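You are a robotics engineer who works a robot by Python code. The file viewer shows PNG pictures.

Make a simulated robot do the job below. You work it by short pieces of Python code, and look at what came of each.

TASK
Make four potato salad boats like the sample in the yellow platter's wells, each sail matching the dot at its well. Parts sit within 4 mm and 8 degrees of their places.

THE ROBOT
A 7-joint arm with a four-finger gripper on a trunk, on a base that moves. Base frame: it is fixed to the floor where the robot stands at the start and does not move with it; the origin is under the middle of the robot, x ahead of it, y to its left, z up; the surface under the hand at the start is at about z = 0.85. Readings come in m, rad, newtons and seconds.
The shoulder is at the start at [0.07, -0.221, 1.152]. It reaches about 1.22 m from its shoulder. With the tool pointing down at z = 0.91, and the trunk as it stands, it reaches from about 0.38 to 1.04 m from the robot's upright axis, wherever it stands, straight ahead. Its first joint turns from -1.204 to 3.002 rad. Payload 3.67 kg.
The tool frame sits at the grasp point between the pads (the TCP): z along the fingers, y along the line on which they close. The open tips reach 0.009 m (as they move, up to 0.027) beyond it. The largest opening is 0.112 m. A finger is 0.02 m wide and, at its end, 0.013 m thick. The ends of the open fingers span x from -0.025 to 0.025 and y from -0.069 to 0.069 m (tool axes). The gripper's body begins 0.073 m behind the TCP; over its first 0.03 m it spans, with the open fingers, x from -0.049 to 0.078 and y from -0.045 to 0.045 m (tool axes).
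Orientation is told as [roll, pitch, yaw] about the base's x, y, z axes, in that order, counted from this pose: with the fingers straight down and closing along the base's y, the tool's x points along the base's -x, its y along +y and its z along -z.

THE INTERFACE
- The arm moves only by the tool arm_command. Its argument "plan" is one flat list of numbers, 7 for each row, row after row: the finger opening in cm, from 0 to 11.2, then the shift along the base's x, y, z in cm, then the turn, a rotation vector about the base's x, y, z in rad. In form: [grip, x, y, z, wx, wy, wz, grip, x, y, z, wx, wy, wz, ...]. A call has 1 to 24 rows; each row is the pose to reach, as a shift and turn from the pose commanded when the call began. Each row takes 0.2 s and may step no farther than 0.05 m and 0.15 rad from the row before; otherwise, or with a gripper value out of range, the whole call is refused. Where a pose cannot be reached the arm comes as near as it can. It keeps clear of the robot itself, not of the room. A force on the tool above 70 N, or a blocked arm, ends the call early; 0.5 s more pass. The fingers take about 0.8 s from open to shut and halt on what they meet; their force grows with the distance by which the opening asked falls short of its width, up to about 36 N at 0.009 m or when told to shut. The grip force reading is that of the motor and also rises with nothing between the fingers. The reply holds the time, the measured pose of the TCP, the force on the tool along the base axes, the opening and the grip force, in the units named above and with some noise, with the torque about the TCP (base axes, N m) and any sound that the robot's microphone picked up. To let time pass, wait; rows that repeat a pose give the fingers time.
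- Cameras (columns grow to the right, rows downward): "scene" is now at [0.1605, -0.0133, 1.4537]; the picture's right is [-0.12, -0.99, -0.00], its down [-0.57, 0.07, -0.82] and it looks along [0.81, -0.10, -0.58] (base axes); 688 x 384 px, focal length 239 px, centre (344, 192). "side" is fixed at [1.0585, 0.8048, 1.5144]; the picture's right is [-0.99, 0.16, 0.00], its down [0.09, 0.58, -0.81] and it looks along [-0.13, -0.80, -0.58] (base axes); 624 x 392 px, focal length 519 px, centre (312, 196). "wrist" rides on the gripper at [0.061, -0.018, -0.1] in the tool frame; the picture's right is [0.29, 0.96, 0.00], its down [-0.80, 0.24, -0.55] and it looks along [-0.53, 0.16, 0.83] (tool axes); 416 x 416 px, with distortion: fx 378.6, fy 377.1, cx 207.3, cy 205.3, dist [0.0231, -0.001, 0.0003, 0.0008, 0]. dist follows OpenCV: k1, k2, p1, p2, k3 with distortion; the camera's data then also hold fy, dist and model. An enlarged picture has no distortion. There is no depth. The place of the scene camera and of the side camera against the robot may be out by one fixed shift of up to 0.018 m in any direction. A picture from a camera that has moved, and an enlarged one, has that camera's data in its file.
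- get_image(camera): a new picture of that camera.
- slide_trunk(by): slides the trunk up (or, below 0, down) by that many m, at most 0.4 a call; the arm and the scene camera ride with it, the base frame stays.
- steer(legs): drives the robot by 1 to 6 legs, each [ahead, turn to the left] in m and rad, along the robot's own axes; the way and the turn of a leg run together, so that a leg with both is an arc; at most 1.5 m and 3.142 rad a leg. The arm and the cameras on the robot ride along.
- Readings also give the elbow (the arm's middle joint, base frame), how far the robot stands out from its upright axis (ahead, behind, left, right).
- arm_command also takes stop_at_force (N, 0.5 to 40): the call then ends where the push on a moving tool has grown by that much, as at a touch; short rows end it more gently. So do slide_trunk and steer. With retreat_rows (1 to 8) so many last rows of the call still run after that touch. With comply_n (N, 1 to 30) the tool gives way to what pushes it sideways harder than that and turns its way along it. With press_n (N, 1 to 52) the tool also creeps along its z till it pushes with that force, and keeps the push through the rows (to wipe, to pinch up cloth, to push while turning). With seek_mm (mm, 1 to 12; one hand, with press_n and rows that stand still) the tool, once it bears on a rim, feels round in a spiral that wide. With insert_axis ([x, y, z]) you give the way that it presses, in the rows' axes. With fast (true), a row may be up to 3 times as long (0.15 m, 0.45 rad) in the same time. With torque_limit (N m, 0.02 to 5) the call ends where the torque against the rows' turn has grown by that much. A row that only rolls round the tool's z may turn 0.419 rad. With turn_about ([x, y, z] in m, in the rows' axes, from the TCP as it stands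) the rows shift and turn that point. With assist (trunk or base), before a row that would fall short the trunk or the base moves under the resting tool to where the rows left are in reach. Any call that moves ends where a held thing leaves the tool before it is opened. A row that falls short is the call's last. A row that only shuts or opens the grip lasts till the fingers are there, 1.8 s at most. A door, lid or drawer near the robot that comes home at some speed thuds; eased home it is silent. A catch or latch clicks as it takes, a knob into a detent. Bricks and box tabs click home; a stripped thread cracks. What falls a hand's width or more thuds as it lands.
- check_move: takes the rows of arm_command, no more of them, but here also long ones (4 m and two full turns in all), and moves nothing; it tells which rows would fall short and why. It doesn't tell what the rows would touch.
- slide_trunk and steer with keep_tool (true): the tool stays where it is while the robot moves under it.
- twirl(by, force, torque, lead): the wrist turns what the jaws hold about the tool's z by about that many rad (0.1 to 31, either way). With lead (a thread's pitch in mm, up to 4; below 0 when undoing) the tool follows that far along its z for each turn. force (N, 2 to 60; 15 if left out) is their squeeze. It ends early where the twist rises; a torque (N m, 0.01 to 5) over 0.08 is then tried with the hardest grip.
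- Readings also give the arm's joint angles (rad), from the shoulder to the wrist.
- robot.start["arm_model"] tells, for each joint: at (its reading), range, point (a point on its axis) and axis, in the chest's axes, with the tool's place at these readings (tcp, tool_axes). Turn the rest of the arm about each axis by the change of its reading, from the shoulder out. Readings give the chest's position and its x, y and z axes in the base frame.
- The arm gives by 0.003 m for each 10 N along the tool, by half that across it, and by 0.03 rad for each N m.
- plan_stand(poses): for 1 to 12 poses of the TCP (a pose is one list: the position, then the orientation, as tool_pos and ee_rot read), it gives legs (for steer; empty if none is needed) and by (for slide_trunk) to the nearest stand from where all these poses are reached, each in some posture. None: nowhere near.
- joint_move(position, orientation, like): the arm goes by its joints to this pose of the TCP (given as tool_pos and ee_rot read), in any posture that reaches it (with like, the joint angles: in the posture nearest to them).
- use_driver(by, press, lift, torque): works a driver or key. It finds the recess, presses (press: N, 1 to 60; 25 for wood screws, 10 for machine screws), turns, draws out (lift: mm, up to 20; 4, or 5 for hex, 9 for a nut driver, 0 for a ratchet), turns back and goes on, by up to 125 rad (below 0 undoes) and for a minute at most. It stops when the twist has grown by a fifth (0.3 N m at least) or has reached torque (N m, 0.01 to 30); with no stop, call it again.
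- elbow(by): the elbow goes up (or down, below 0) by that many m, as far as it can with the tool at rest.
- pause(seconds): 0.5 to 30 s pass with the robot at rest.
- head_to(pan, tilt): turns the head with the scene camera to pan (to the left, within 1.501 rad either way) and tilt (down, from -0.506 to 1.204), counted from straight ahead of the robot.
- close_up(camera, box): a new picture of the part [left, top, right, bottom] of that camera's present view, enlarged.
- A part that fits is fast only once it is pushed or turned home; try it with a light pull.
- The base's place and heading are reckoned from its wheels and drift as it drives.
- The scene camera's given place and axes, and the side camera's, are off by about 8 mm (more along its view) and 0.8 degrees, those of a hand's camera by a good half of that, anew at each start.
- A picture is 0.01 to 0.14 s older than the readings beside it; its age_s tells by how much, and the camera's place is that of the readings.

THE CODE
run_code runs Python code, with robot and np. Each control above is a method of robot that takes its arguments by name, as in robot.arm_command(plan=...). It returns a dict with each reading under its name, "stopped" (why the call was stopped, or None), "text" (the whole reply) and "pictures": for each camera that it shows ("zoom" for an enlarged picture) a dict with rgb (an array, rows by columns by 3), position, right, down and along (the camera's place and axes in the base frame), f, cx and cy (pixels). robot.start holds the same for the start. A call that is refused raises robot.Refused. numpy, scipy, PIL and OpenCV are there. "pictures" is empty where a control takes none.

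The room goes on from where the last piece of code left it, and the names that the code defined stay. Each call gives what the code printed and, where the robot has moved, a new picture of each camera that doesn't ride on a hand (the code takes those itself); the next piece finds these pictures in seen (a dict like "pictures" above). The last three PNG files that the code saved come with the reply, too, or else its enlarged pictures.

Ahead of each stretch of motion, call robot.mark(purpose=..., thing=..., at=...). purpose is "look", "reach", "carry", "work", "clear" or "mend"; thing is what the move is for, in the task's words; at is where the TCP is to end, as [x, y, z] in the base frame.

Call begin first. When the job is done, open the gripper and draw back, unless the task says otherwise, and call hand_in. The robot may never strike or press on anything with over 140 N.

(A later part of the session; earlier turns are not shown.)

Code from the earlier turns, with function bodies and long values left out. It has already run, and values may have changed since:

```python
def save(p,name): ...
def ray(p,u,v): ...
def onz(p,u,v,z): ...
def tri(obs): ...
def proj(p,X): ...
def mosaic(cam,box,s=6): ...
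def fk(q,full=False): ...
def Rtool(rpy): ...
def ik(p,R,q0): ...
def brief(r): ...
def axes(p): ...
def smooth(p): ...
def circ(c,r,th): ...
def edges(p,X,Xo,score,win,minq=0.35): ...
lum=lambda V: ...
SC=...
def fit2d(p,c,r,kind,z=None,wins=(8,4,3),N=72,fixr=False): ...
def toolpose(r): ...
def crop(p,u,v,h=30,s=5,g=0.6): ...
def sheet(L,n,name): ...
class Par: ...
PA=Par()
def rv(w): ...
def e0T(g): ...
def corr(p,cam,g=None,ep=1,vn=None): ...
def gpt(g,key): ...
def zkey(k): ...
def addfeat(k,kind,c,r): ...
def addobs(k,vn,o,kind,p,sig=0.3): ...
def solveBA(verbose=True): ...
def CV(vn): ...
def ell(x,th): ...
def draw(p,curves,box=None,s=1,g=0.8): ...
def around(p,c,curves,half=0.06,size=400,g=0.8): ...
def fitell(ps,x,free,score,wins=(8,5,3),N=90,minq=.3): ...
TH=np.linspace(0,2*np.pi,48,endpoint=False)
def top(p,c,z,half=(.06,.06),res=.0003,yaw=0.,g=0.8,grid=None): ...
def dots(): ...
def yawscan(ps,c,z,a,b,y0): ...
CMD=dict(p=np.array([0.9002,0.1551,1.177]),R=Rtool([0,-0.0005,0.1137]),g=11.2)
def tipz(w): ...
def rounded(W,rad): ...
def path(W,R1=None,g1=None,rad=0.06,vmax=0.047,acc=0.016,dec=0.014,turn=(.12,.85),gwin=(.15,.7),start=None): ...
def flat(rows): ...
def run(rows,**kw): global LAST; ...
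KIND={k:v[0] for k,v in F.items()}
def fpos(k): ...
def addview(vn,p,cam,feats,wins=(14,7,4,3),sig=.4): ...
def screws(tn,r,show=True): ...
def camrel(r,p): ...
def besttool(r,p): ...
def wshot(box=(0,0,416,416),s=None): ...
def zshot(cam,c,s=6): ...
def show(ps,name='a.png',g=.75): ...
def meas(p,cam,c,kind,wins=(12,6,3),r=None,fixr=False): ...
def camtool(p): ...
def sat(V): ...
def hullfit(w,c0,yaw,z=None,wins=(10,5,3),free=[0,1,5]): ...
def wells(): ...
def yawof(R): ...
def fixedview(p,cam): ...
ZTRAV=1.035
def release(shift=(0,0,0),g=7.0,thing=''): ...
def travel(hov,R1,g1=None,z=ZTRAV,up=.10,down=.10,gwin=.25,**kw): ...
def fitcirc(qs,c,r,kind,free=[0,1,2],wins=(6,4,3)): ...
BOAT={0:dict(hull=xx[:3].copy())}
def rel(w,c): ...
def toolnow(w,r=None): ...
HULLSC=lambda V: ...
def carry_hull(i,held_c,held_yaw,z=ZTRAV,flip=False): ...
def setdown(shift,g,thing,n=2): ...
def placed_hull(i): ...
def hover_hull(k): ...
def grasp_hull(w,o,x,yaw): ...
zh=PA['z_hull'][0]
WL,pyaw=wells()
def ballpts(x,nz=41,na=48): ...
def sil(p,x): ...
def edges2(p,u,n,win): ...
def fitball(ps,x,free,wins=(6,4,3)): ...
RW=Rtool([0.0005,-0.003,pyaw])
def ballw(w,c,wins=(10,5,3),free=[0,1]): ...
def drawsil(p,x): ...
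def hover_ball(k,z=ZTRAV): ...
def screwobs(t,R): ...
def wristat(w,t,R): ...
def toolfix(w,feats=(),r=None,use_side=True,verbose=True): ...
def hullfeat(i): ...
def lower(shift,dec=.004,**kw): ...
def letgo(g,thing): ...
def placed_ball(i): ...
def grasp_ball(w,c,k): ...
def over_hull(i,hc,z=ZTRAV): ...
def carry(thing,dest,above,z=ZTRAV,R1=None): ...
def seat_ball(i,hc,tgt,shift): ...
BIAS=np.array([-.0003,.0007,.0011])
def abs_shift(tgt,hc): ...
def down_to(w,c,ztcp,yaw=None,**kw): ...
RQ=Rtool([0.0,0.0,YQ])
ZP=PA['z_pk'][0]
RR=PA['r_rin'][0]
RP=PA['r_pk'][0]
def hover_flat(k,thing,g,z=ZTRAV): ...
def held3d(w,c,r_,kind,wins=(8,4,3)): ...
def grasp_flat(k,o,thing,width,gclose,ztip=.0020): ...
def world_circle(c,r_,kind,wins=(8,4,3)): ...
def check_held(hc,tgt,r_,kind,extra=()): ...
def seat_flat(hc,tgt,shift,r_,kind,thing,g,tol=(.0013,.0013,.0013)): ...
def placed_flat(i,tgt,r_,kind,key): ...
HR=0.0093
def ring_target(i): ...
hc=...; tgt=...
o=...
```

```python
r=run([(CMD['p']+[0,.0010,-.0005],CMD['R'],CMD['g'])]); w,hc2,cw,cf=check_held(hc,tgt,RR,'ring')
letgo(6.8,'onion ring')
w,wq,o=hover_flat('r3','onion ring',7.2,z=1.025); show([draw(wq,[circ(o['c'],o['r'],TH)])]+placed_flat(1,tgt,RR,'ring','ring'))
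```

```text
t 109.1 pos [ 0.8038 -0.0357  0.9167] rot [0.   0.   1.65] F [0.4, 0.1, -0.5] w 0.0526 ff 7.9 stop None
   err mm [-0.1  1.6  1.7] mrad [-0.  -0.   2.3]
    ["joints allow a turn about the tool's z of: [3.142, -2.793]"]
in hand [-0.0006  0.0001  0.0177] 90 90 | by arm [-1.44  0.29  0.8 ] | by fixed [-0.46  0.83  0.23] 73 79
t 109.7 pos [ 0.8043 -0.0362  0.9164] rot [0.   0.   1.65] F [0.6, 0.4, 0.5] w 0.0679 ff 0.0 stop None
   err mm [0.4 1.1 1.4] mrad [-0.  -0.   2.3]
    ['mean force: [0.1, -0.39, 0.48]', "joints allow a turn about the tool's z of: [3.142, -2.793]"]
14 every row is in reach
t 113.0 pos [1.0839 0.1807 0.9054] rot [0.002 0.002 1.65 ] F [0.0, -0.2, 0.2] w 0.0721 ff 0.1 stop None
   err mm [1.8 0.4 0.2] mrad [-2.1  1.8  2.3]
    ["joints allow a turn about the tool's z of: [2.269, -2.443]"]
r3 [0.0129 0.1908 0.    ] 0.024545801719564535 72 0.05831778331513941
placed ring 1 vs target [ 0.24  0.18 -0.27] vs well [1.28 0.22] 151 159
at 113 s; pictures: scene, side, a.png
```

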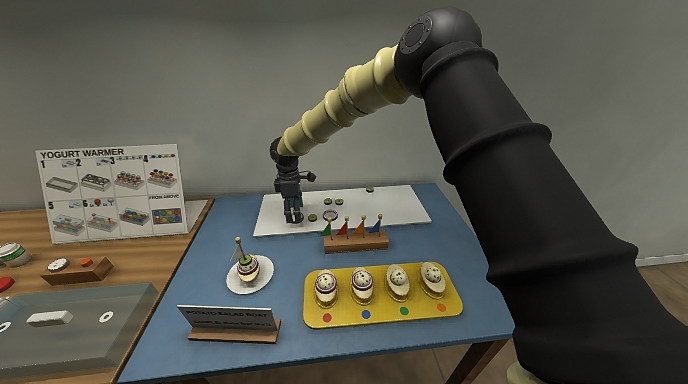

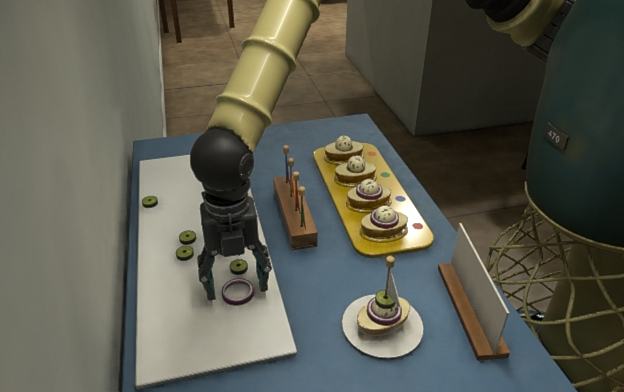

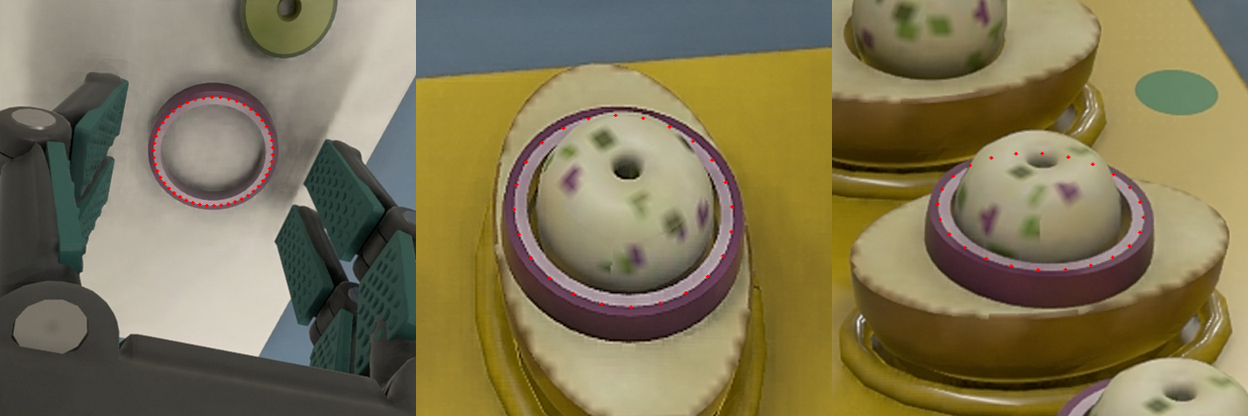

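```python
def ease(rows):
    "soften the end of a path: the last step is spread over two rows"
    (p0,_,_),(p1,R,g)=rows[-2] if len(rows)>1 else (CMD['p'],0,0),rows[-1]
    return rows[:-1]+[(p0+(p1-p0)*.88,R,g),(p1,R,g)]
def carry(thing,dest,above,z=ZTRAV,R1=None):
    robot.mark(purpose='carry',thing=thing,at=list(map(float,dest)))
    rows=ease(travel(dest-BIAS+[0,0,above],RW if R1 is None else R1,z=z,dec=.010)); ck=robot.check_move(plan=flat(rows[:24]))['text']; print(len(rows),ck); assert 'every row' in ck
    return run(rows)
def lower(shift,dec=.004,**kw):
    p=CMD['p'].copy(); sh=np.array(shift,float); rows=ease(path([p+[0,0,sh[2]]],acc=.008,dec=dec)); out=[]
    for q,R,g in rows:
        f=min(1,(q[2]-p[2])/sh[2]*2.2); out.append((q+np.r_[sh[:2]*f,0],R,g))
    return run(out,**kw)
BIAS=np.array([.0006,.0008,.0014])
hc=grasp_flat('r3',o,'onion ring',.053,4.95,ztip=.0020)
if hc is not None:
    i=2; tgt=ring_target(i); r=carry('onion ring',tgt-RQ@hc,.014,z=1.03,R1=RQ); w,hc,cw,cf=check_held(hc,tgt,RR,'ring')
```

```text
t 113.8 pos [1.0811 0.1804 0.8873] rot [0.002 0.002 1.65 ] F [0.5, 0.7, -0.1] w 0.0721 ff 0.1 stop None
   err mm [-0.7  1.  -0.2] mrad [-2.1  1.8  2.3]
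    ["joints allow a turn about the tool's z of: [2.443, -2.443]"]
rel [ 0.001  -0.0007  0.0175] 90 90 world [-0.5218 -0.3537  0.1709] tip over tray 1.2967579046410451
t 114.9 pos [1.0812 0.1802 0.8875] rot [0.   0.   1.65] F [-0.8, 0.4, 2.7] w 0.0533 ff 13.3 stop None
   err mm [-0.6  0.8  0. ] mrad [-0.  -0.   2.3]
    ['mean force: [-0.24, 0.01, 0.76]', "joints allow a turn about the tool's z of: [2.443, -2.443]"]
held [0.0008 0.0001 0.0176] 90 90 world [-1.2518 -0.4741  0.2583]
17 every row is in reach
t 118.8 pos [ 0.8121 -0.1306  0.9305] rot [0.002 0.    1.65 ] F [-0.1, -0.6, -0.3] w 0.0533 ff 13.0 stop None
   err mm [ 1.3 -0.5  1.6] mrad [-0.2  2.   2.3]
    ["joints allow a turn about the tool's z of: [4.014, -2.618]"]
in hand [0.0009 0.0002 0.0176] 90 90 | by arm [-0.04 -1.51 14.14] | by fixed [ 0.47 -0.35 13.75] 112 115
at 119 s; pictures: scene, side, a.png
```

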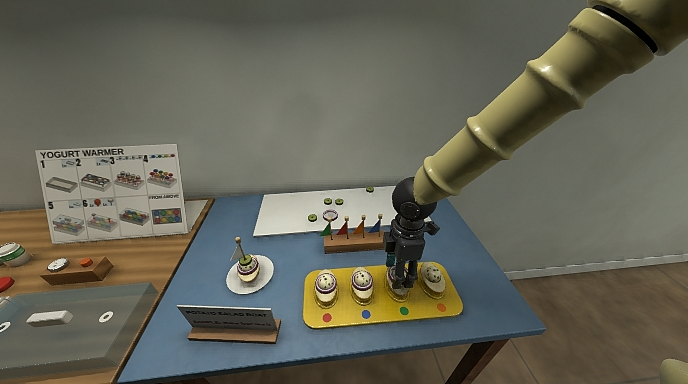

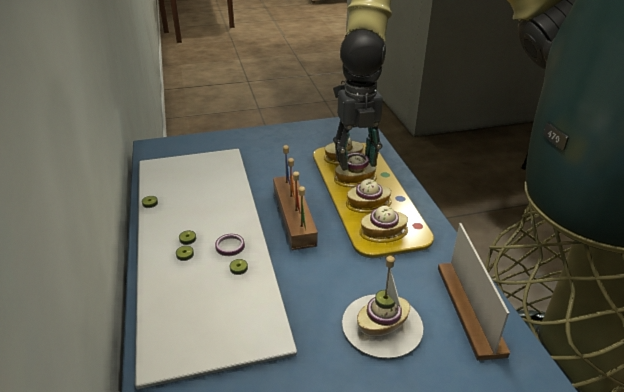

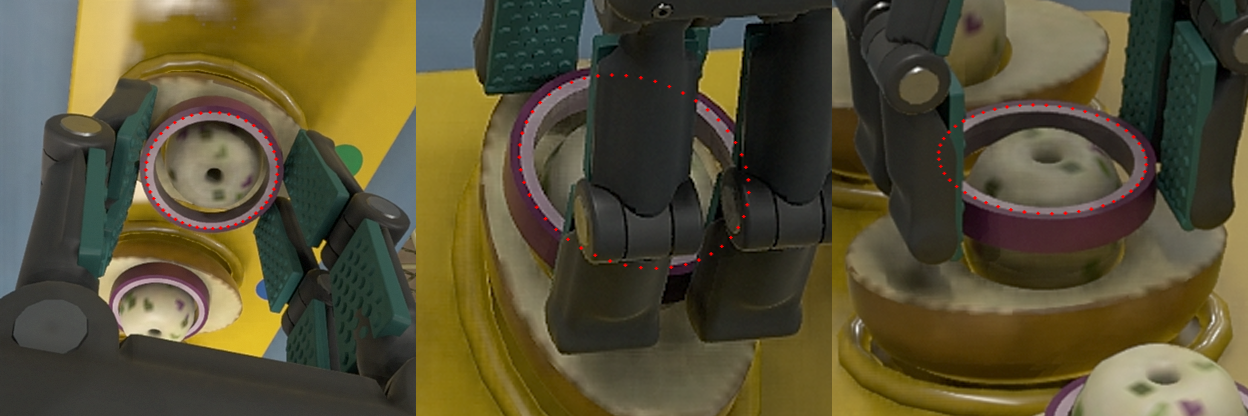

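```python
if seat_flat(hc,tgt,(-.0003,.0002,-.0139),RR,'ring','onion ring',6.8,tol=(.0015,.0015,.0015)):
    w,wq,o=hover_flat('r4','onion ring',7.2,z=1.03); show([draw(wq,[circ(o['c'],o['r'],TH)])]+placed_flat(2,tgt,RR,'ring','ring'))
```

```text
t 119.9 pos [ 0.8092 -0.1306  0.9156] rot [0.   0.   1.65] F [-0.3, 0.0, 0.4] w 0.0533 ff 13.9 stop None
   err mm [-1.3 -0.7  0.6] mrad [-0.  -0.   2.3]
    ["joints allow a turn about the tool's z of: [4.189, -2.618]"]
in hand [0.0009 0.0002 0.0177] 90 90 | by arm [-1.75 -0.87 -0.81] | by fixed [-0.25  0.31 -0.14] 89 92
t 120.4 pos [ 0.8094 -0.1294  0.9145] rot [0.002 0.    1.65 ] F [0.5, -0.5, 0.4] w 0.0678 ff 0.0 stop None
   err mm [-1.1  0.5 -0.5] mrad [-0.2  2.   2.3]
    ['mean force: [-0.21, -0.06, 0.12]', "joints allow a turn about the tool's z of: [4.189, -2.618]"]
14 every row is in reach
t 123.7 pos [1.0921 0.0572 0.9058] rot [ 0.    -0.002  1.65 ] F [-0.1, 0.3, -0.5] w 0.072 ff 0.1 stop None
   err mm [-0.1 -1.   0.6] mrad [2.  0.2 2.3]
    ["joints allow a turn about the tool's z of: [3.142, -2.443]"]
r4 [-1.244  -0.1806  0.    ] 0.024494227197621576 72 0.06946758492859312
placed ring 2 vs target [-0.34  0.18 -0.42] vs well [-0.   -0.01] 155 160
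at 124 s; pictures: scene, side, a.png
```

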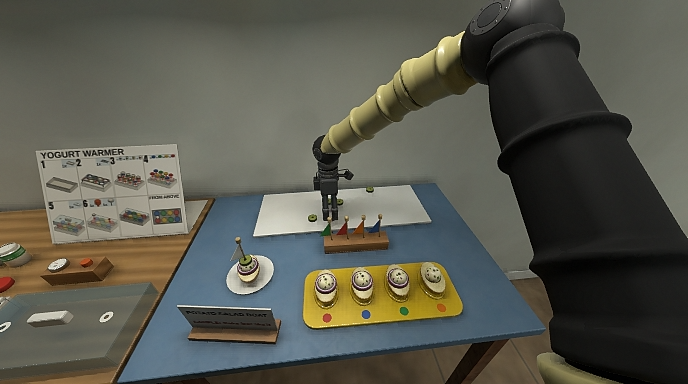

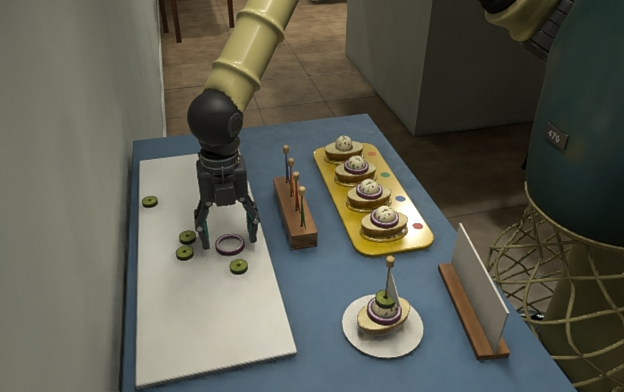

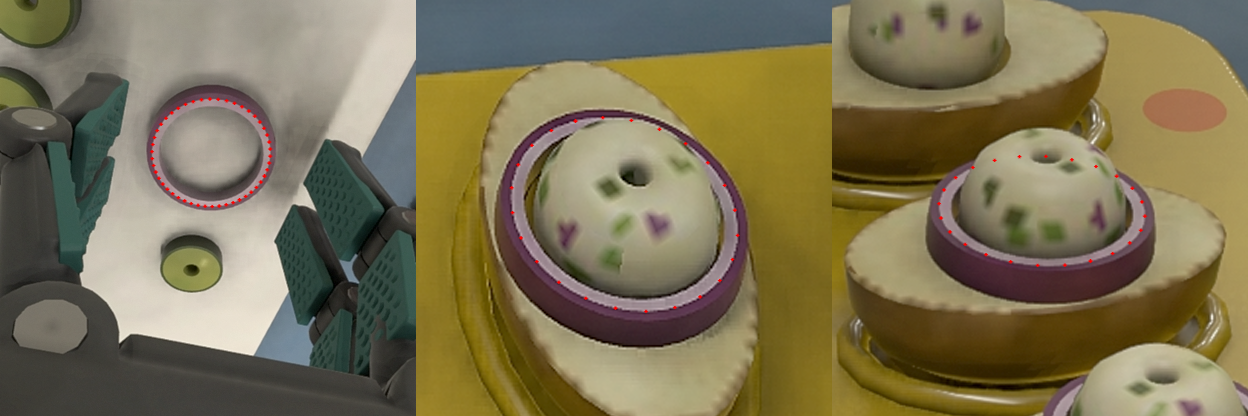

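```python
hc=grasp_flat('r4',o,'onion ring',.053,4.95,ztip=.0022)
if hc is not None:
    i=3; tgt=ring_target(i); r=carry('onion ring',tgt-RQ@hc,.014,z=1.035,R1=RQ); w,hc,cw,cf=check_held(hc,tgt,RR,'ring')
```

```text
t 124.6 pos [1.0916 0.0569 0.8873] rot [ 0.    -0.001  1.648] F [0.4, 0.7, -1.2] w 0.072 ff 0.1 stop None
   err mm [ 0.3 -0.2 -0.4] mrad [1.  0.1 0.3]
    ["joints allow a turn about the tool's z of: [3.142, -2.443]"]
rel [-0.0012 -0.0005  0.0174] 90 90 world [-0.0059  0.2839 -0.0803] tip over tray 1.2508654430723256
t 125.5 pos [1.0905 0.0576 0.8886] rot [ 0.002 -0.001  1.648] F [-0.6, 1.0, 0.8] w 0.0533 ff 10.4 stop None
   err mm [-0.8  0.5  0.9] mrad [0.8 2.1 0.3]
    ['mean force: [-0.01, -0.13, 1.08]', "joints allow a turn about the tool's z of: [3.142, -2.443]"]
held [-0.0003  0.0001  0.018 ] 90 90 world [-0.6101 -0.7579 -0.0832]
17 every row is in reach
t 129.2 pos [ 0.8184 -0.225   0.9283] rot [ 0.002 -0.002  1.65 ] F [0.1, 0.7, -1.3] w 0.0533 ff 9.5 stop None
   err mm [-0.1 -0.7 -1. ] mrad [1.8 2.1 2.3]
    ["joints allow a turn about the tool's z of: [5.061, -2.443]"]
in hand [-0.0002  0.0001  0.018 ] 90 90 | by arm [-0.25 -1.97 12.32] | by fixed [ 0.63 -0.77 11.99] 115 118
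at 129 s; pictures: scene, side, a.png
```

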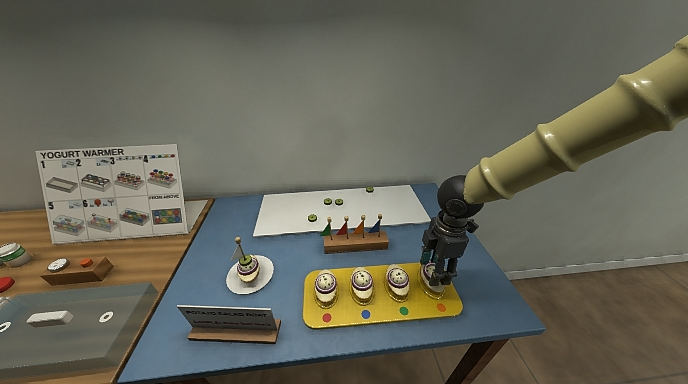

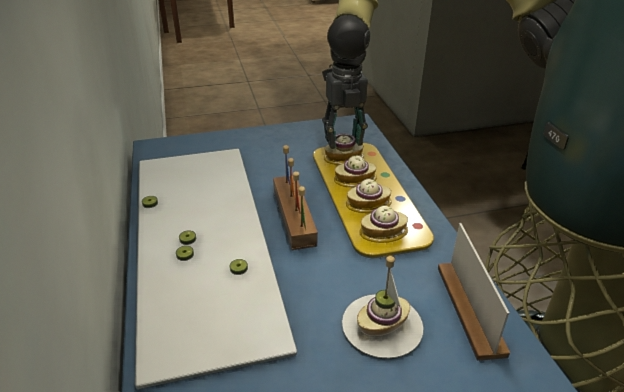

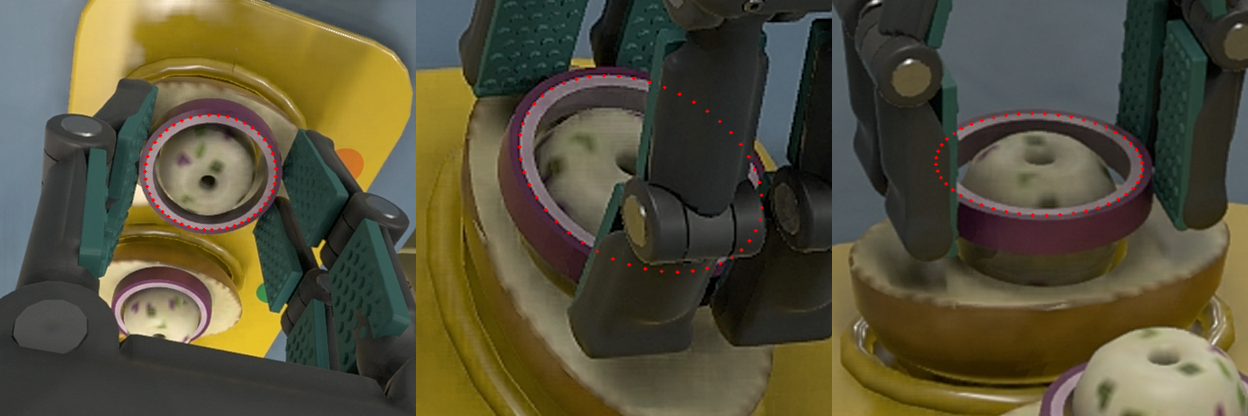

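```python
if seat_flat(hc,tgt,(-.0004,.0006,-.0125),RR,'ring','onion ring',6.8,tol=(.0015,.0015,.0015)):
    w,wq,o=hover_flat('p4','pickle slice',4.8,z=1.02); show([draw(wq,[circ(o['c'],o['r'],TH)])]+placed_flat(3,tgt,RR,'ring','ring'))
    oh=fit2d(wq,o['c'],.004,'hole',wins=(5,3,2)); oo=fit2d(wq,o['c'],.0157,'hole',wins=(3,2,2)); print('hole r',oh['r'],oh['n'],'outer',oo['r'],oo['n'])
```

```text
t 130.3 pos [ 0.8193 -0.2241  0.9168] rot [ 0.002 -0.002  1.648] F [-0.3, 0.3, -0.1] w 0.0533 ff 10.5 stop None
   err mm [ 1.2 -0.4 -0. ] mrad [1.8 2.1 0.3]
    ["joints allow a turn about the tool's z of: [5.236, -2.443]"]
in hand [-0.0002  0.0001  0.018 ] 88 90 | by arm [-0.64 -0.75 -0.35] | by fixed [ 0.08  0.47 -0.21] 92 102
t 131.0 pos [ 0.8179 -0.2242  0.9167] rot [ 0.002 -0.002  1.648] F [0.2, -0.1, 0.5] w 0.0673 ff 0.0 stop None
   err mm [-0.2 -0.5 -0.1] mrad [1.8 2.1 0.3]
    ['mean force: [0.0, -0.04, -0.19]', "joints allow a turn about the tool's z of: [5.236, -2.443]"]
16 every row is in reach
t 134.7 pos [ 1.2551 -0.1003  0.909 ] rot [ 0.002 -0.002  1.648] F [0.7, 0.7, -0.4] w 0.0484 ff 0.1 stop None
   err mm [2.3 1.1 0.6] mrad [1.8 2.1 0.3]
    ["joints allow a turn about the tool's z of: [4.887, -1.92]"]
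p4 [0.2231 0.7004 0.    ] 0.01449182789489349 72 0.05986146094449458
placed ring 3 vs target [-0.08  0.31 -0.39] vs well [0.74 0.62] 148 160
hole r 0.003993023592314695 72 outer 0.016014062907368464 48
at 135 s; pictures: scene, side, a.png
```

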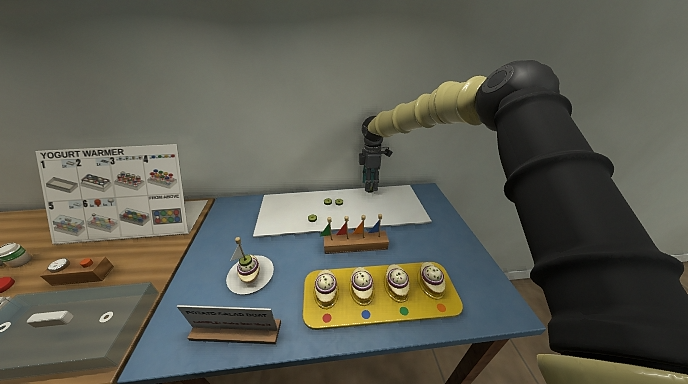

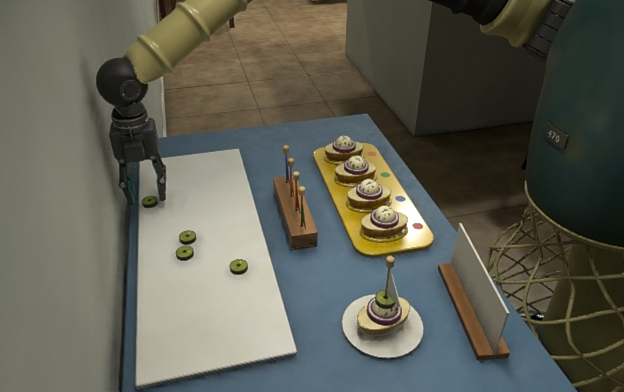

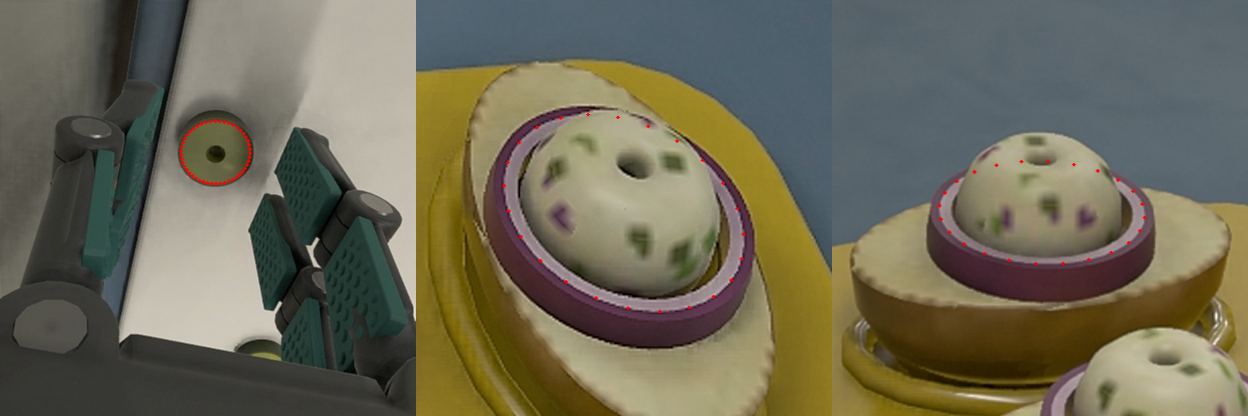

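```python
def remeasure(i):
    c=BOAT[i]['hole']; sq=fixedview(zshot('scene',c),'scene'); dq=fixedview(zshot('side',c),'side')
    hx,*st=fitcirc([sq,dq],c,.0034,'hole',wins=(6,4,3,2)); print(i,'hole',hx[:3],'moved',np.round((hx[:3]-c)*1000,2),st,'vs well',np.round((hx[:2]-WL[i])*1000,2)); BOAT[i]['hole']=hx[:3].copy()
for i in range(4): remeasure(i)
ZPK=zh+HR-.0003+.0241; print(ZPK)
def pk_target(i):
    h=BOAT[i]['hole'][:2]+[.0002,0]; return np.r_[h+(WL[i]-h)*.15,ZPK]
BIAS=np.array([.0008,.0004,.0005])
hc=grasp_flat('p4',o,'pickle slice',.0304,2.7,ztip=.0022)
if hc is not None:
    i=3; tgt=pk_target(i); r=carry('pickle slice',tgt-RQ@hc,.008,z=1.02,R1=RQ); w,hc,cw,cf=check_held(hc,tgt,RP,'pk')
```

```text
0 hole [0.7974 0.0569 0.9119] moved [ 0.2   0.41 -0.61] [141, 154, 0.44124786421381923] vs well [ 0.86 -0.49]
1 hole [ 0.8055 -0.0362  0.9124] moved [-0.01  0.19 -0.24] [174, 176, 0.5789505573157394] vs well [1.69 0.09]
2 hole [ 0.8106 -0.1304  0.9125] moved [-0.05  0.17 -0.15] [168, 170, 0.3639167591995779] vs well [-0.42 -0.5 ]
3 hole [ 0.8197 -0.2225  0.9125] moved [ 0.04  0.15 -0.13] [179, 179, 0.4619024235212623] vs well [1.51 1.01]
0.9225314828252337
t 135.8 pos [ 1.2555 -0.102   0.8883] rot [ 0.002 -0.001  1.648] F [0.3, 0.0, -0.5] w 0.0484 ff 0.1 stop None
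   err mm [ 2.9  0.1 -0.4] mrad [0.8 2.1 0.3]
    ["joints allow a turn about the tool's z of: [4.887, -1.92]"]
rel [-0.0001  0.0011  0.0183] 90 90 world [ 0.8286 -0.923   0.2304] tip over tray 1.110703644617135
t 136.7 pos [ 1.2542 -0.1017  0.8898] rot [ 0.002 -0.002  1.648] F [-0.7, -1.2, 0.4] w 0.0293 ff 6.9 stop None
   err mm [1.6 0.4 1.1] mrad [1.8 2.1 0.3]
    ['mean force: [-0.66, -0.14, 1.68]', "joints allow a turn about the tool's z of: [4.887, -1.92]"]
held [-0.0009  0.0003  0.0205] 84 87 world [ 0.6972 -0.0875 -0.3765]
18 every row is in reach
t 140.8 pos [ 0.8194 -0.2236  0.9513] rot [ 0.002 -0.002  1.648] F [0.1, -0.2, 0.2] w 0.0286 ff 7.2 stop None
   err mm [0.1 0.3 0.8] mrad [1.8 2.1 0.3]
    ["joints allow a turn about the tool's z of: [4.887, -2.443]"]
in hand [-0.0009  0.0004  0.0209] 81 85 | by arm [-1.33 -0.44  8.2 ] | by fixed [0.34 0.18 9.21] 89 104
at 141 s; pictures: scene, side, a.png
```

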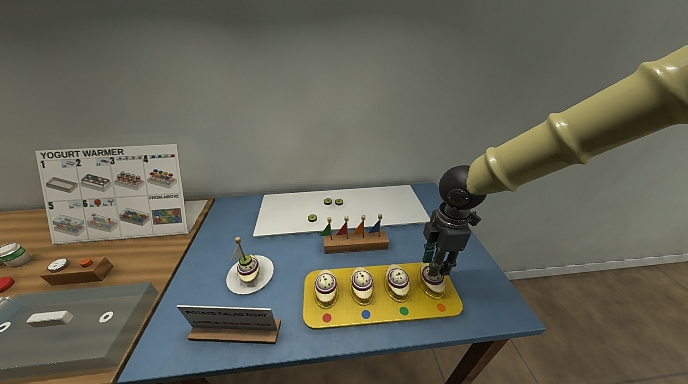

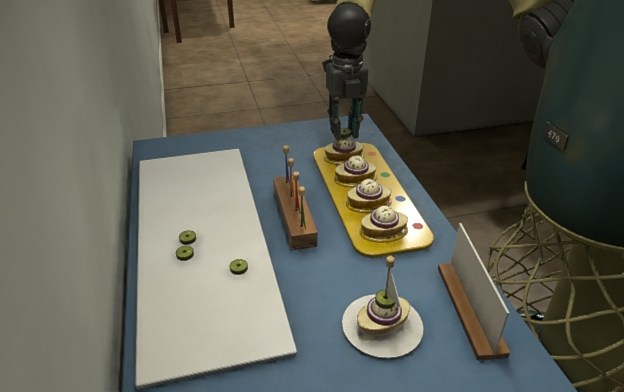

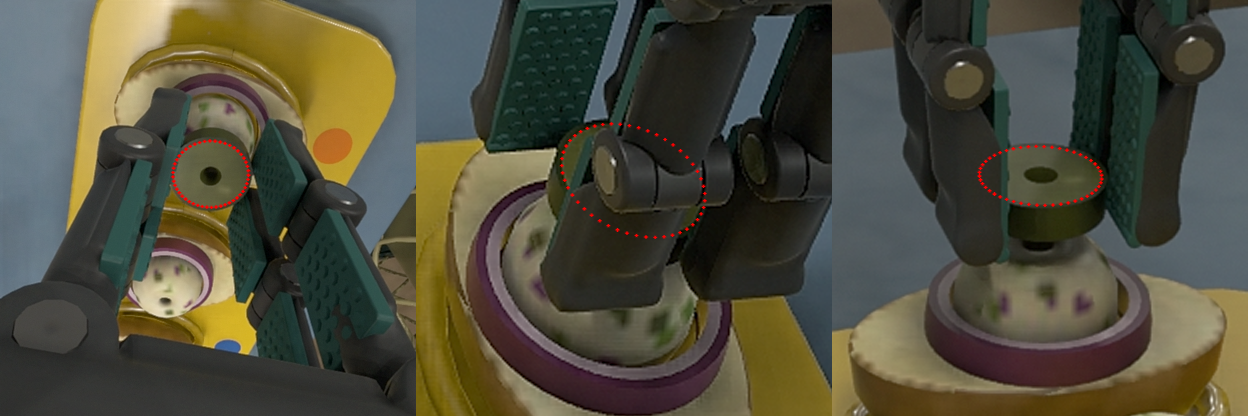

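```python
def wristfix(w,feats=None,verbose=True):
    "tool pose from readings plus rings and dots seen by the wrist camera"
    t,R=toolnow(w); wq=wristat(w,t,R); fs=[]
    for j in range(4):
        cand=[([*BOAT[j]['ring'],RR,RR,0],SC['ring'],(5,3,2)),([*fpos('d'+'RBGO'[j]),PA['r_dot'][0],PA['r_dot'][0],0],SC[KIND['d'+'RBGO'[j]]],(5,3,2))]
        for f_ in cand:
            u=proj(wq,np.array(f_[0][:3]))[0]*416/w['rgb'].shape[1]
            if 5<u[0]<411 and 5<u[1]<320: fs.append(f_)
    return toolfix(w,fs,use_side=False,verbose=verbose)
def pickle_pos(i,guess,showit=True):
    w=wshot(); t,R=wristfix(w); wq=wristat(w,t,R); dq=fixedview(zshot('side',guess),'side')
    x,n,m,md=fitell([wq,dq],[*guess,.004,.004,0],[0,1,2],SC['hole'],wins=(9,5,3,2),minq=.4)
    y,n2,m2,md2=fitell([wq,dq],[*x[:3],RP,RP,0],[0,1,2],SC['pk'],wins=(4,3,2),minq=.4); tg=pk_target(i)
    print('pickle hole',np.round((x[:3]-tg)*1000,2),n,m,'rim',np.round((y[:3]-tg)*1000,2),n2,m2,'in hand',R.T@(x[:3]-t))
    CU=[ell(x,TH[::3]),ell(y,TH),circ(BOAT[i]['ring'],RR,TH)]
    if showit: show([draw(wq,CU),around(dq,tg,CU,.04,416)])
    return (x[:3]+y[:3])/2
pp=pickle_pos(3,cf)
```

```text
fix mm [ 1.32  1.06 -0.44] mrad [ 0.2 -0.6 -0.1] screws px  [(48, 55), (13, 28), (25, 27), (85, 90)]
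pickle hole [0.26 0.05 9.24] 180 180 rim [ 0.31 -0.03  9.09] 142 143 in hand [-0.0004  0.0002  0.0194]
at 141 s; pictures: a.png
```

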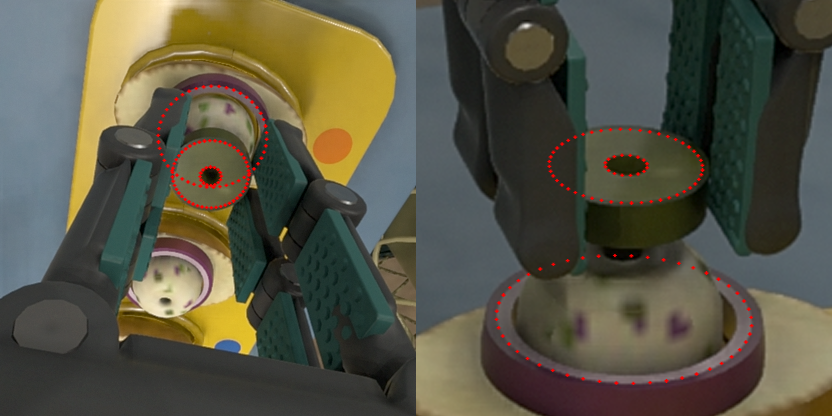

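```python
r=lower((-.0002,0,-.0091)); pp=pickle_pos(3,pk_target(3))
```

```text
t 141.8 pos [ 0.8195 -0.2217  0.9426] rot [ 0.002 -0.002  1.648] F [0.5, 0.1, -0.4] w 0.0286 ff 7.2 stop None
   err mm [0.4 2.2 1.2] mrad [1.8 2.1 0.3]
    ["joints allow a turn about the tool's z of: [4.887, -2.443]"]
  fix mm [ 0.95 -0.36 -0.09] mrad [-0.  -0.3  0.2] screws px  [(53, 56), (22, 37), (26, 26), (90, 90)]
pickle hole [0.37 0.82 0.74] 180 180 rim [0.43 0.75 0.58] 141 143 in hand [-0.0001  0.0001  0.019 ]
at 142 s; pictures: scene, side, a.png
```

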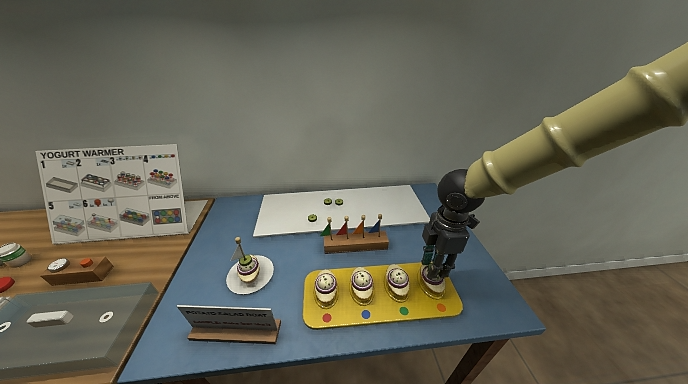

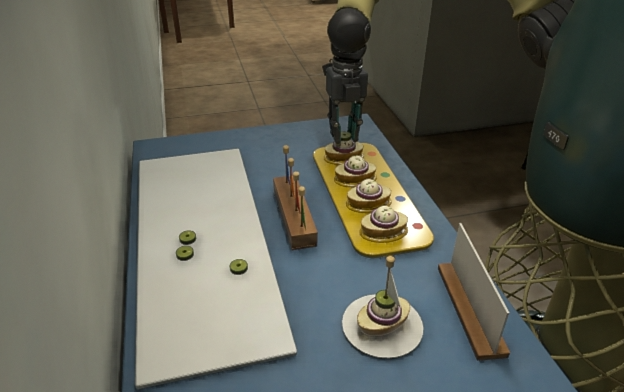

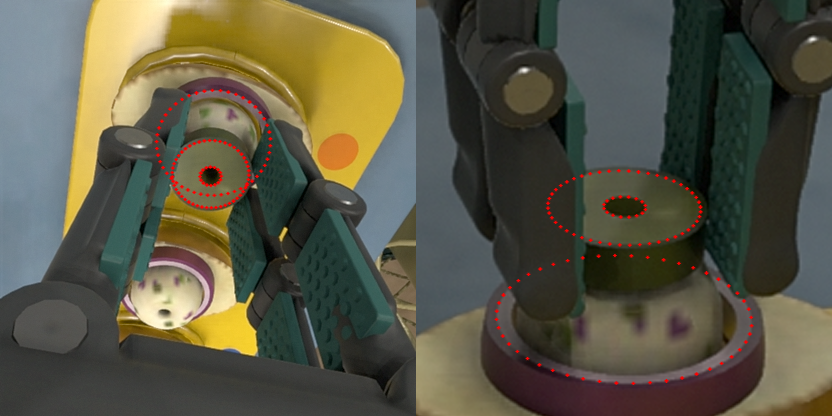

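```python
r=run([(CMD['p']+[-.0002,-.0005,-.0006],CMD['R'],CMD['g'])]); pp=pickle_pos(3,pk_target(3),False)
letgo(4.6,'pickle slice')
w,wq,o=hover_flat('p3','pickle slice',4.8,z=1.035); show([draw(wq,[circ(o['c'],o['r'],TH)])]+placed_flat(3,pk_target(3),RP,'pk','pk'))
```

```text
t 142.5 pos [ 0.8199 -0.2225  0.9424] rot [ 0.002 -0.002  1.648] F [0.8, -0.8, -0.2] w 0.0286 ff 6.7 stop None
   err mm [1.  1.9 1.6] mrad [1.8 2.1 0.3]
    ["joints allow a turn about the tool's z of: [4.887, -2.443]"]
  fix mm [ 0.59  0.22 -0.28] mrad [-0.1 -0.3  0.2] screws px  [(54, 55), (19, 27), (25, 27), (86, 90)]
pickle hole [ 0.06  0.33 -0.29] 180 180 rim [ 0.09  0.26 -0.46] 143 145 in hand [-0.0003  0.0002  0.0192]
t 143.0 pos [ 0.8201 -0.223   0.942 ] rot [ 0.002 -0.002  1.648] F [0.4, -0.4, -0.3] w 0.0464 ff 0.0 stop None
   err mm [1.2 1.4 1.2] mrad [1.8 2.1 0.3]
    ['mean force: [0.0, 0.34, 0.14]', "joints allow a turn about the tool's z of: [4.887, -2.443]"]
16 every row is in reach
t 146.7 pos [1.1703 0.0295 0.9091] rot [ 0.001 -0.002  1.647] F [-0.3, -0.4, 0.2] w 0.0484 ff 0.0 stop None
   err mm [-0.6  3.6  0.7] mrad [ 1.9  1.2 -0.7]
    ["joints allow a turn about the tool's z of: [4.014, -2.269]"]
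p3 [-0.0532  0.1432  0.    ] 0.01441780464752036 72 0.04757231120583346
placed pk 3 vs target [ 0.05 -0.02 -0.38] vs well [1.5  0.84] 180 180
at 147 s; pictures: scene, side, a.png
```

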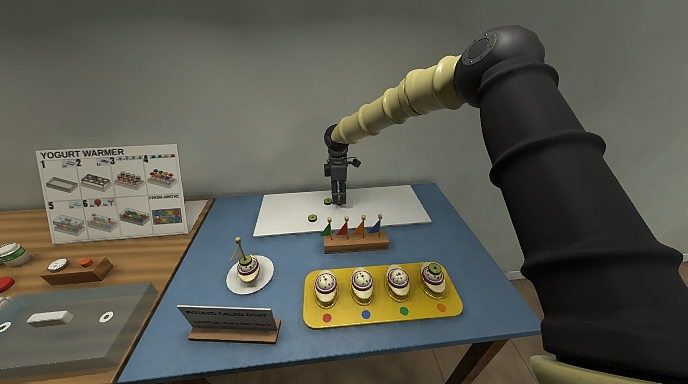

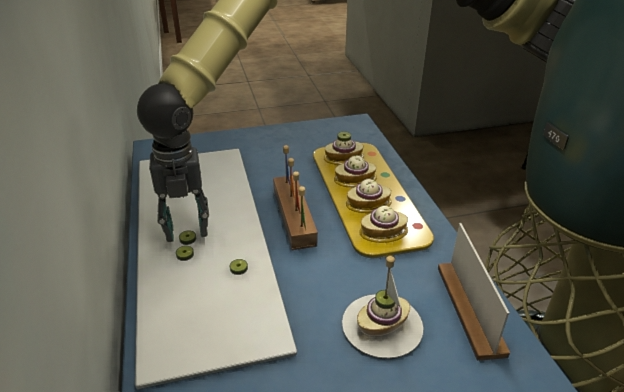

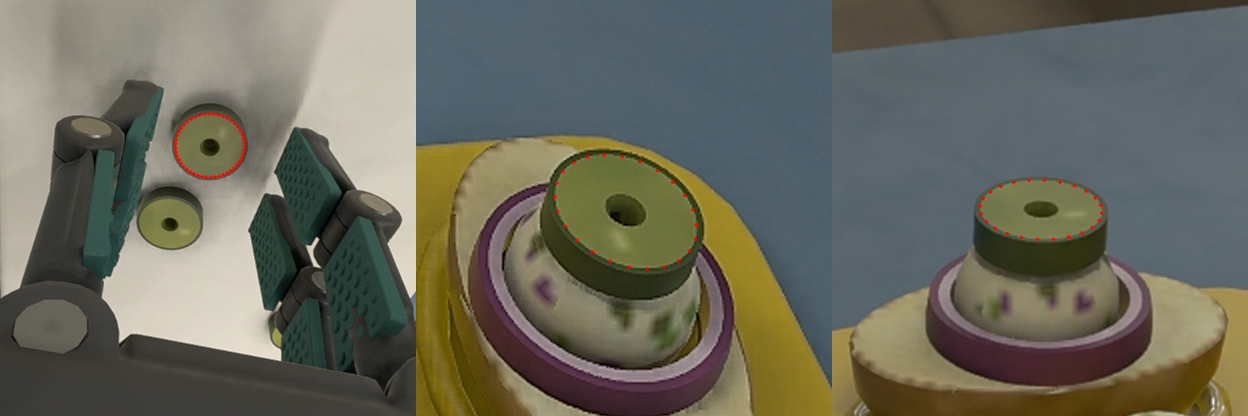

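```python
ZPK=0.9222; BIAS=np.array([.0010,.0009,.0012])
def do_pickle(k,o,i,z):
    hc=grasp_flat(k,o,'pickle slice',.0304,2.65,ztip=.0025)
    if hc is None: return None
    w=wshot(); t,R=toolnow(w); wq=wristat(w,t,R); oh=fit2d(wq,np.r_[(t+R@hc)[:2],ZP],.004,'hole',wins=(6,3,2)); hc=R.T@(oh['c']-t); print('hc',hc)
    tgt=pk_target(i); r=carry('pickle slice',tgt-RQ@hc,.007,z=z,R1=RQ); t,R=toolpose(r)
    return pickle_pos(i,t+R@hc+[.0008,.0005,0])
pp=do_pickle('p3',o,2,1.035)
```

```text
t 147.7 pos [1.1712 0.0257 0.8885] rot [ 0.001 -0.003  1.647] F [-0.4, 1.1, -0.6] w 0.0484 ff 0.0 stop None
   err mm [ 0.6  0.7 -0.5] mrad [ 2.9  1.2 -0.7]
    ["joints allow a turn about the tool's z of: [4.189, -2.269]"]
rel [ 0.0002 -0.0003  0.0183] 90 90 world [ 0.1647 -0.4018  0.031 ] tip over tray 1.1335576110081471
t 148.3 pos [1.1708 0.0267 0.889 ] rot [-0.001 -0.002  1.647] F [1.2, 0.7, 3.7] w 0.0294 ff 8.5 stop None
   err mm [0.2 1.7 0. ] mrad [ 2.1 -0.8 -0.7]
    ['mean force: [0.42, 0.06, 1.67]', "joints allow a turn about the tool's z of: [4.189, -2.269]"]
held [-0.0006  0.0003  0.0203] 86 90 world [-0.2856  0.8206 -1.1173]
hc [-0.0001  0.0002  0.0192]
17 every row is in reach
t 152.0 pos [ 0.8124 -0.1311  0.9456] rot [ 0.001 -0.003  1.647] F [-0.5, 0.0, 0.0] w 0.0294 ff 7.8 stop None
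   err mm [ 2.4  0.2 -1.6] mrad [ 2.9  1.2 -0.7]
    ["joints allow a turn about the tool's z of: [4.014, -2.618]"]
  fix mm [ 0.62 -0.11  0.5 ] mrad [ 0.1 -0.1  0.3] screws px  [(47, 50), (16, 26), (25, 26), (75, 75)]
pickle hole [ 0.78 -1.25  6.2 ] 180 180 rim [ 0.91 -1.36  6.09] 129 134 in hand [0.0002 0.     0.0187]
at 152 s; pictures: scene, side, a.png
```

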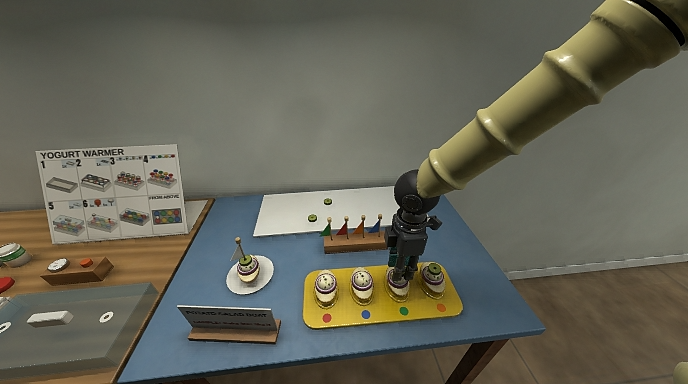

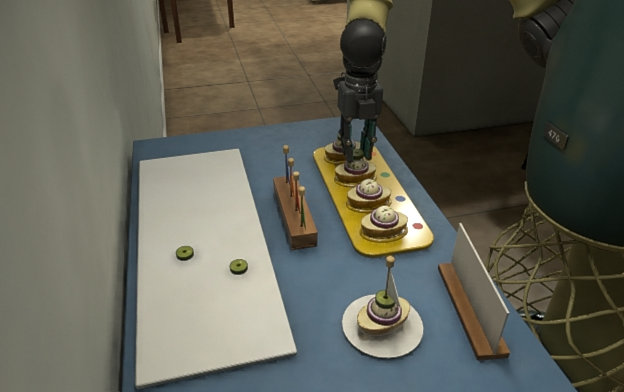

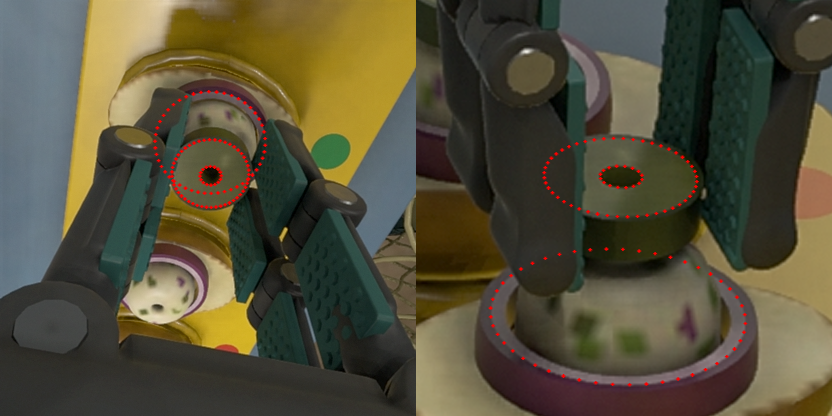

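```python
def seat_pickle(i,pp):
    tg=pk_target(i); d=pp-tg
    r=lower((-d[0]*.75,-d[1]*.75,-d[2])); pp=pickle_pos(i,tg); d=pp-tg
    if np.abs(d).max()>.003 or abs(r['contact_force'][2])>8: return False
    if np.linalg.norm(d[:2])>.0007 or d[2]>.0008:
        r=run([(CMD['p']+[-d[0]*.7,-d[1]*.7,-max(0,d[2])*.8],CMD['R'],CMD['g'])]); pp=pickle_pos(i,tg); d=pp-tg
        if np.linalg.norm(d[:2])>.0011 or d[2]>.0012: return False
    letgo(4.6,'pickle slice'); return True
if seat_pickle(2,pp):
    w,wq,o=hover_flat('p2','pickle slice',4.8,z=1.035); show([draw(wq,[circ(o['c'],o['r'],TH)])]+placed_flat(2,pk_target(2),RP,'pk','pk'))
```

```text
t 152.8 pos [ 0.8094 -0.1292  0.9419] rot [-0.001 -0.002  1.647] F [-0.1, 0.4, 0.7] w 0.0294 ff 8.0 stop None
   err mm [0.  1.1 0.9] mrad [ 2.1 -0.8 -0.7]
    ["joints allow a turn about the tool's z of: [4.014, -2.618]"]
  fix mm [ 1.18 -0.29 -0.34] mrad [-0.1 -0.4  0.1] screws px  [(44, 47), (6, 14), (25, 25), (79, 79)]
pickle hole [-0.61  1.05 -0.04] 180 180 rim [-0.55  0.95 -0.21] 139 142 in hand [-0.0001  0.0002  0.0193]
t 153.3 pos [ 0.8097 -0.1306  0.9408] rot [ 0.001 -0.003  1.647] F [-0.7, -0.2, 2.2] w 0.0294 ff 7.5 stop None
   err mm [-0.1  0.4 -0.2] mrad [ 2.9  1.2 -0.7]
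    ["joints allow a turn about the tool's z of: [4.014, -2.618]"]
  fix mm [ 1.09 -0.14  0.13] mrad [-0.1 -0.3  0.3] screws px  [(44, 47), (7, 19), (25, 27), (74, 75)]
pickle hole [-0.64 -0.21  0.07] 180 180 rim [-0.53 -0.32 -0.07] 133 137 in hand [0.0001 0.0001 0.0189]
t 154.0 pos [ 0.8099 -0.1304  0.9403] rot [ 0.001 -0.003  1.647] F [1.2, 0.3, 0.5] w 0.0457 ff 0.1 stop None
   err mm [ 0.1  0.6 -0.7] mrad [ 2.9  1.2 -0.7]
    ['mean force: [-0.15, 0.09, 0.74]', "joints allow a turn about the tool's z of: [4.014, -2.618]"]
15 every row is in reach
t 157.3 pos [1.173 0.071 0.909] rot [-0.001 -0.002  1.649] F [-0.1, 0.1, 0.2] w 0.0476 ff 0.0 stop None
   err mm [-1.1  0.9  0.6] mrad [ 2.1 -0.8  1.3]
    ["joints allow a turn about the tool's z of: [3.84, -2.269]"]
p2 [-0.4236 -0.1983  0.    ] 0.014476223090173138 72 0.057725402271009515
placed pk 2 vs target [-0.41 -0.13 -0.05] vs well [-0.6  -0.55] 180 180
at 157 s; pictures: scene, side, a.png
```

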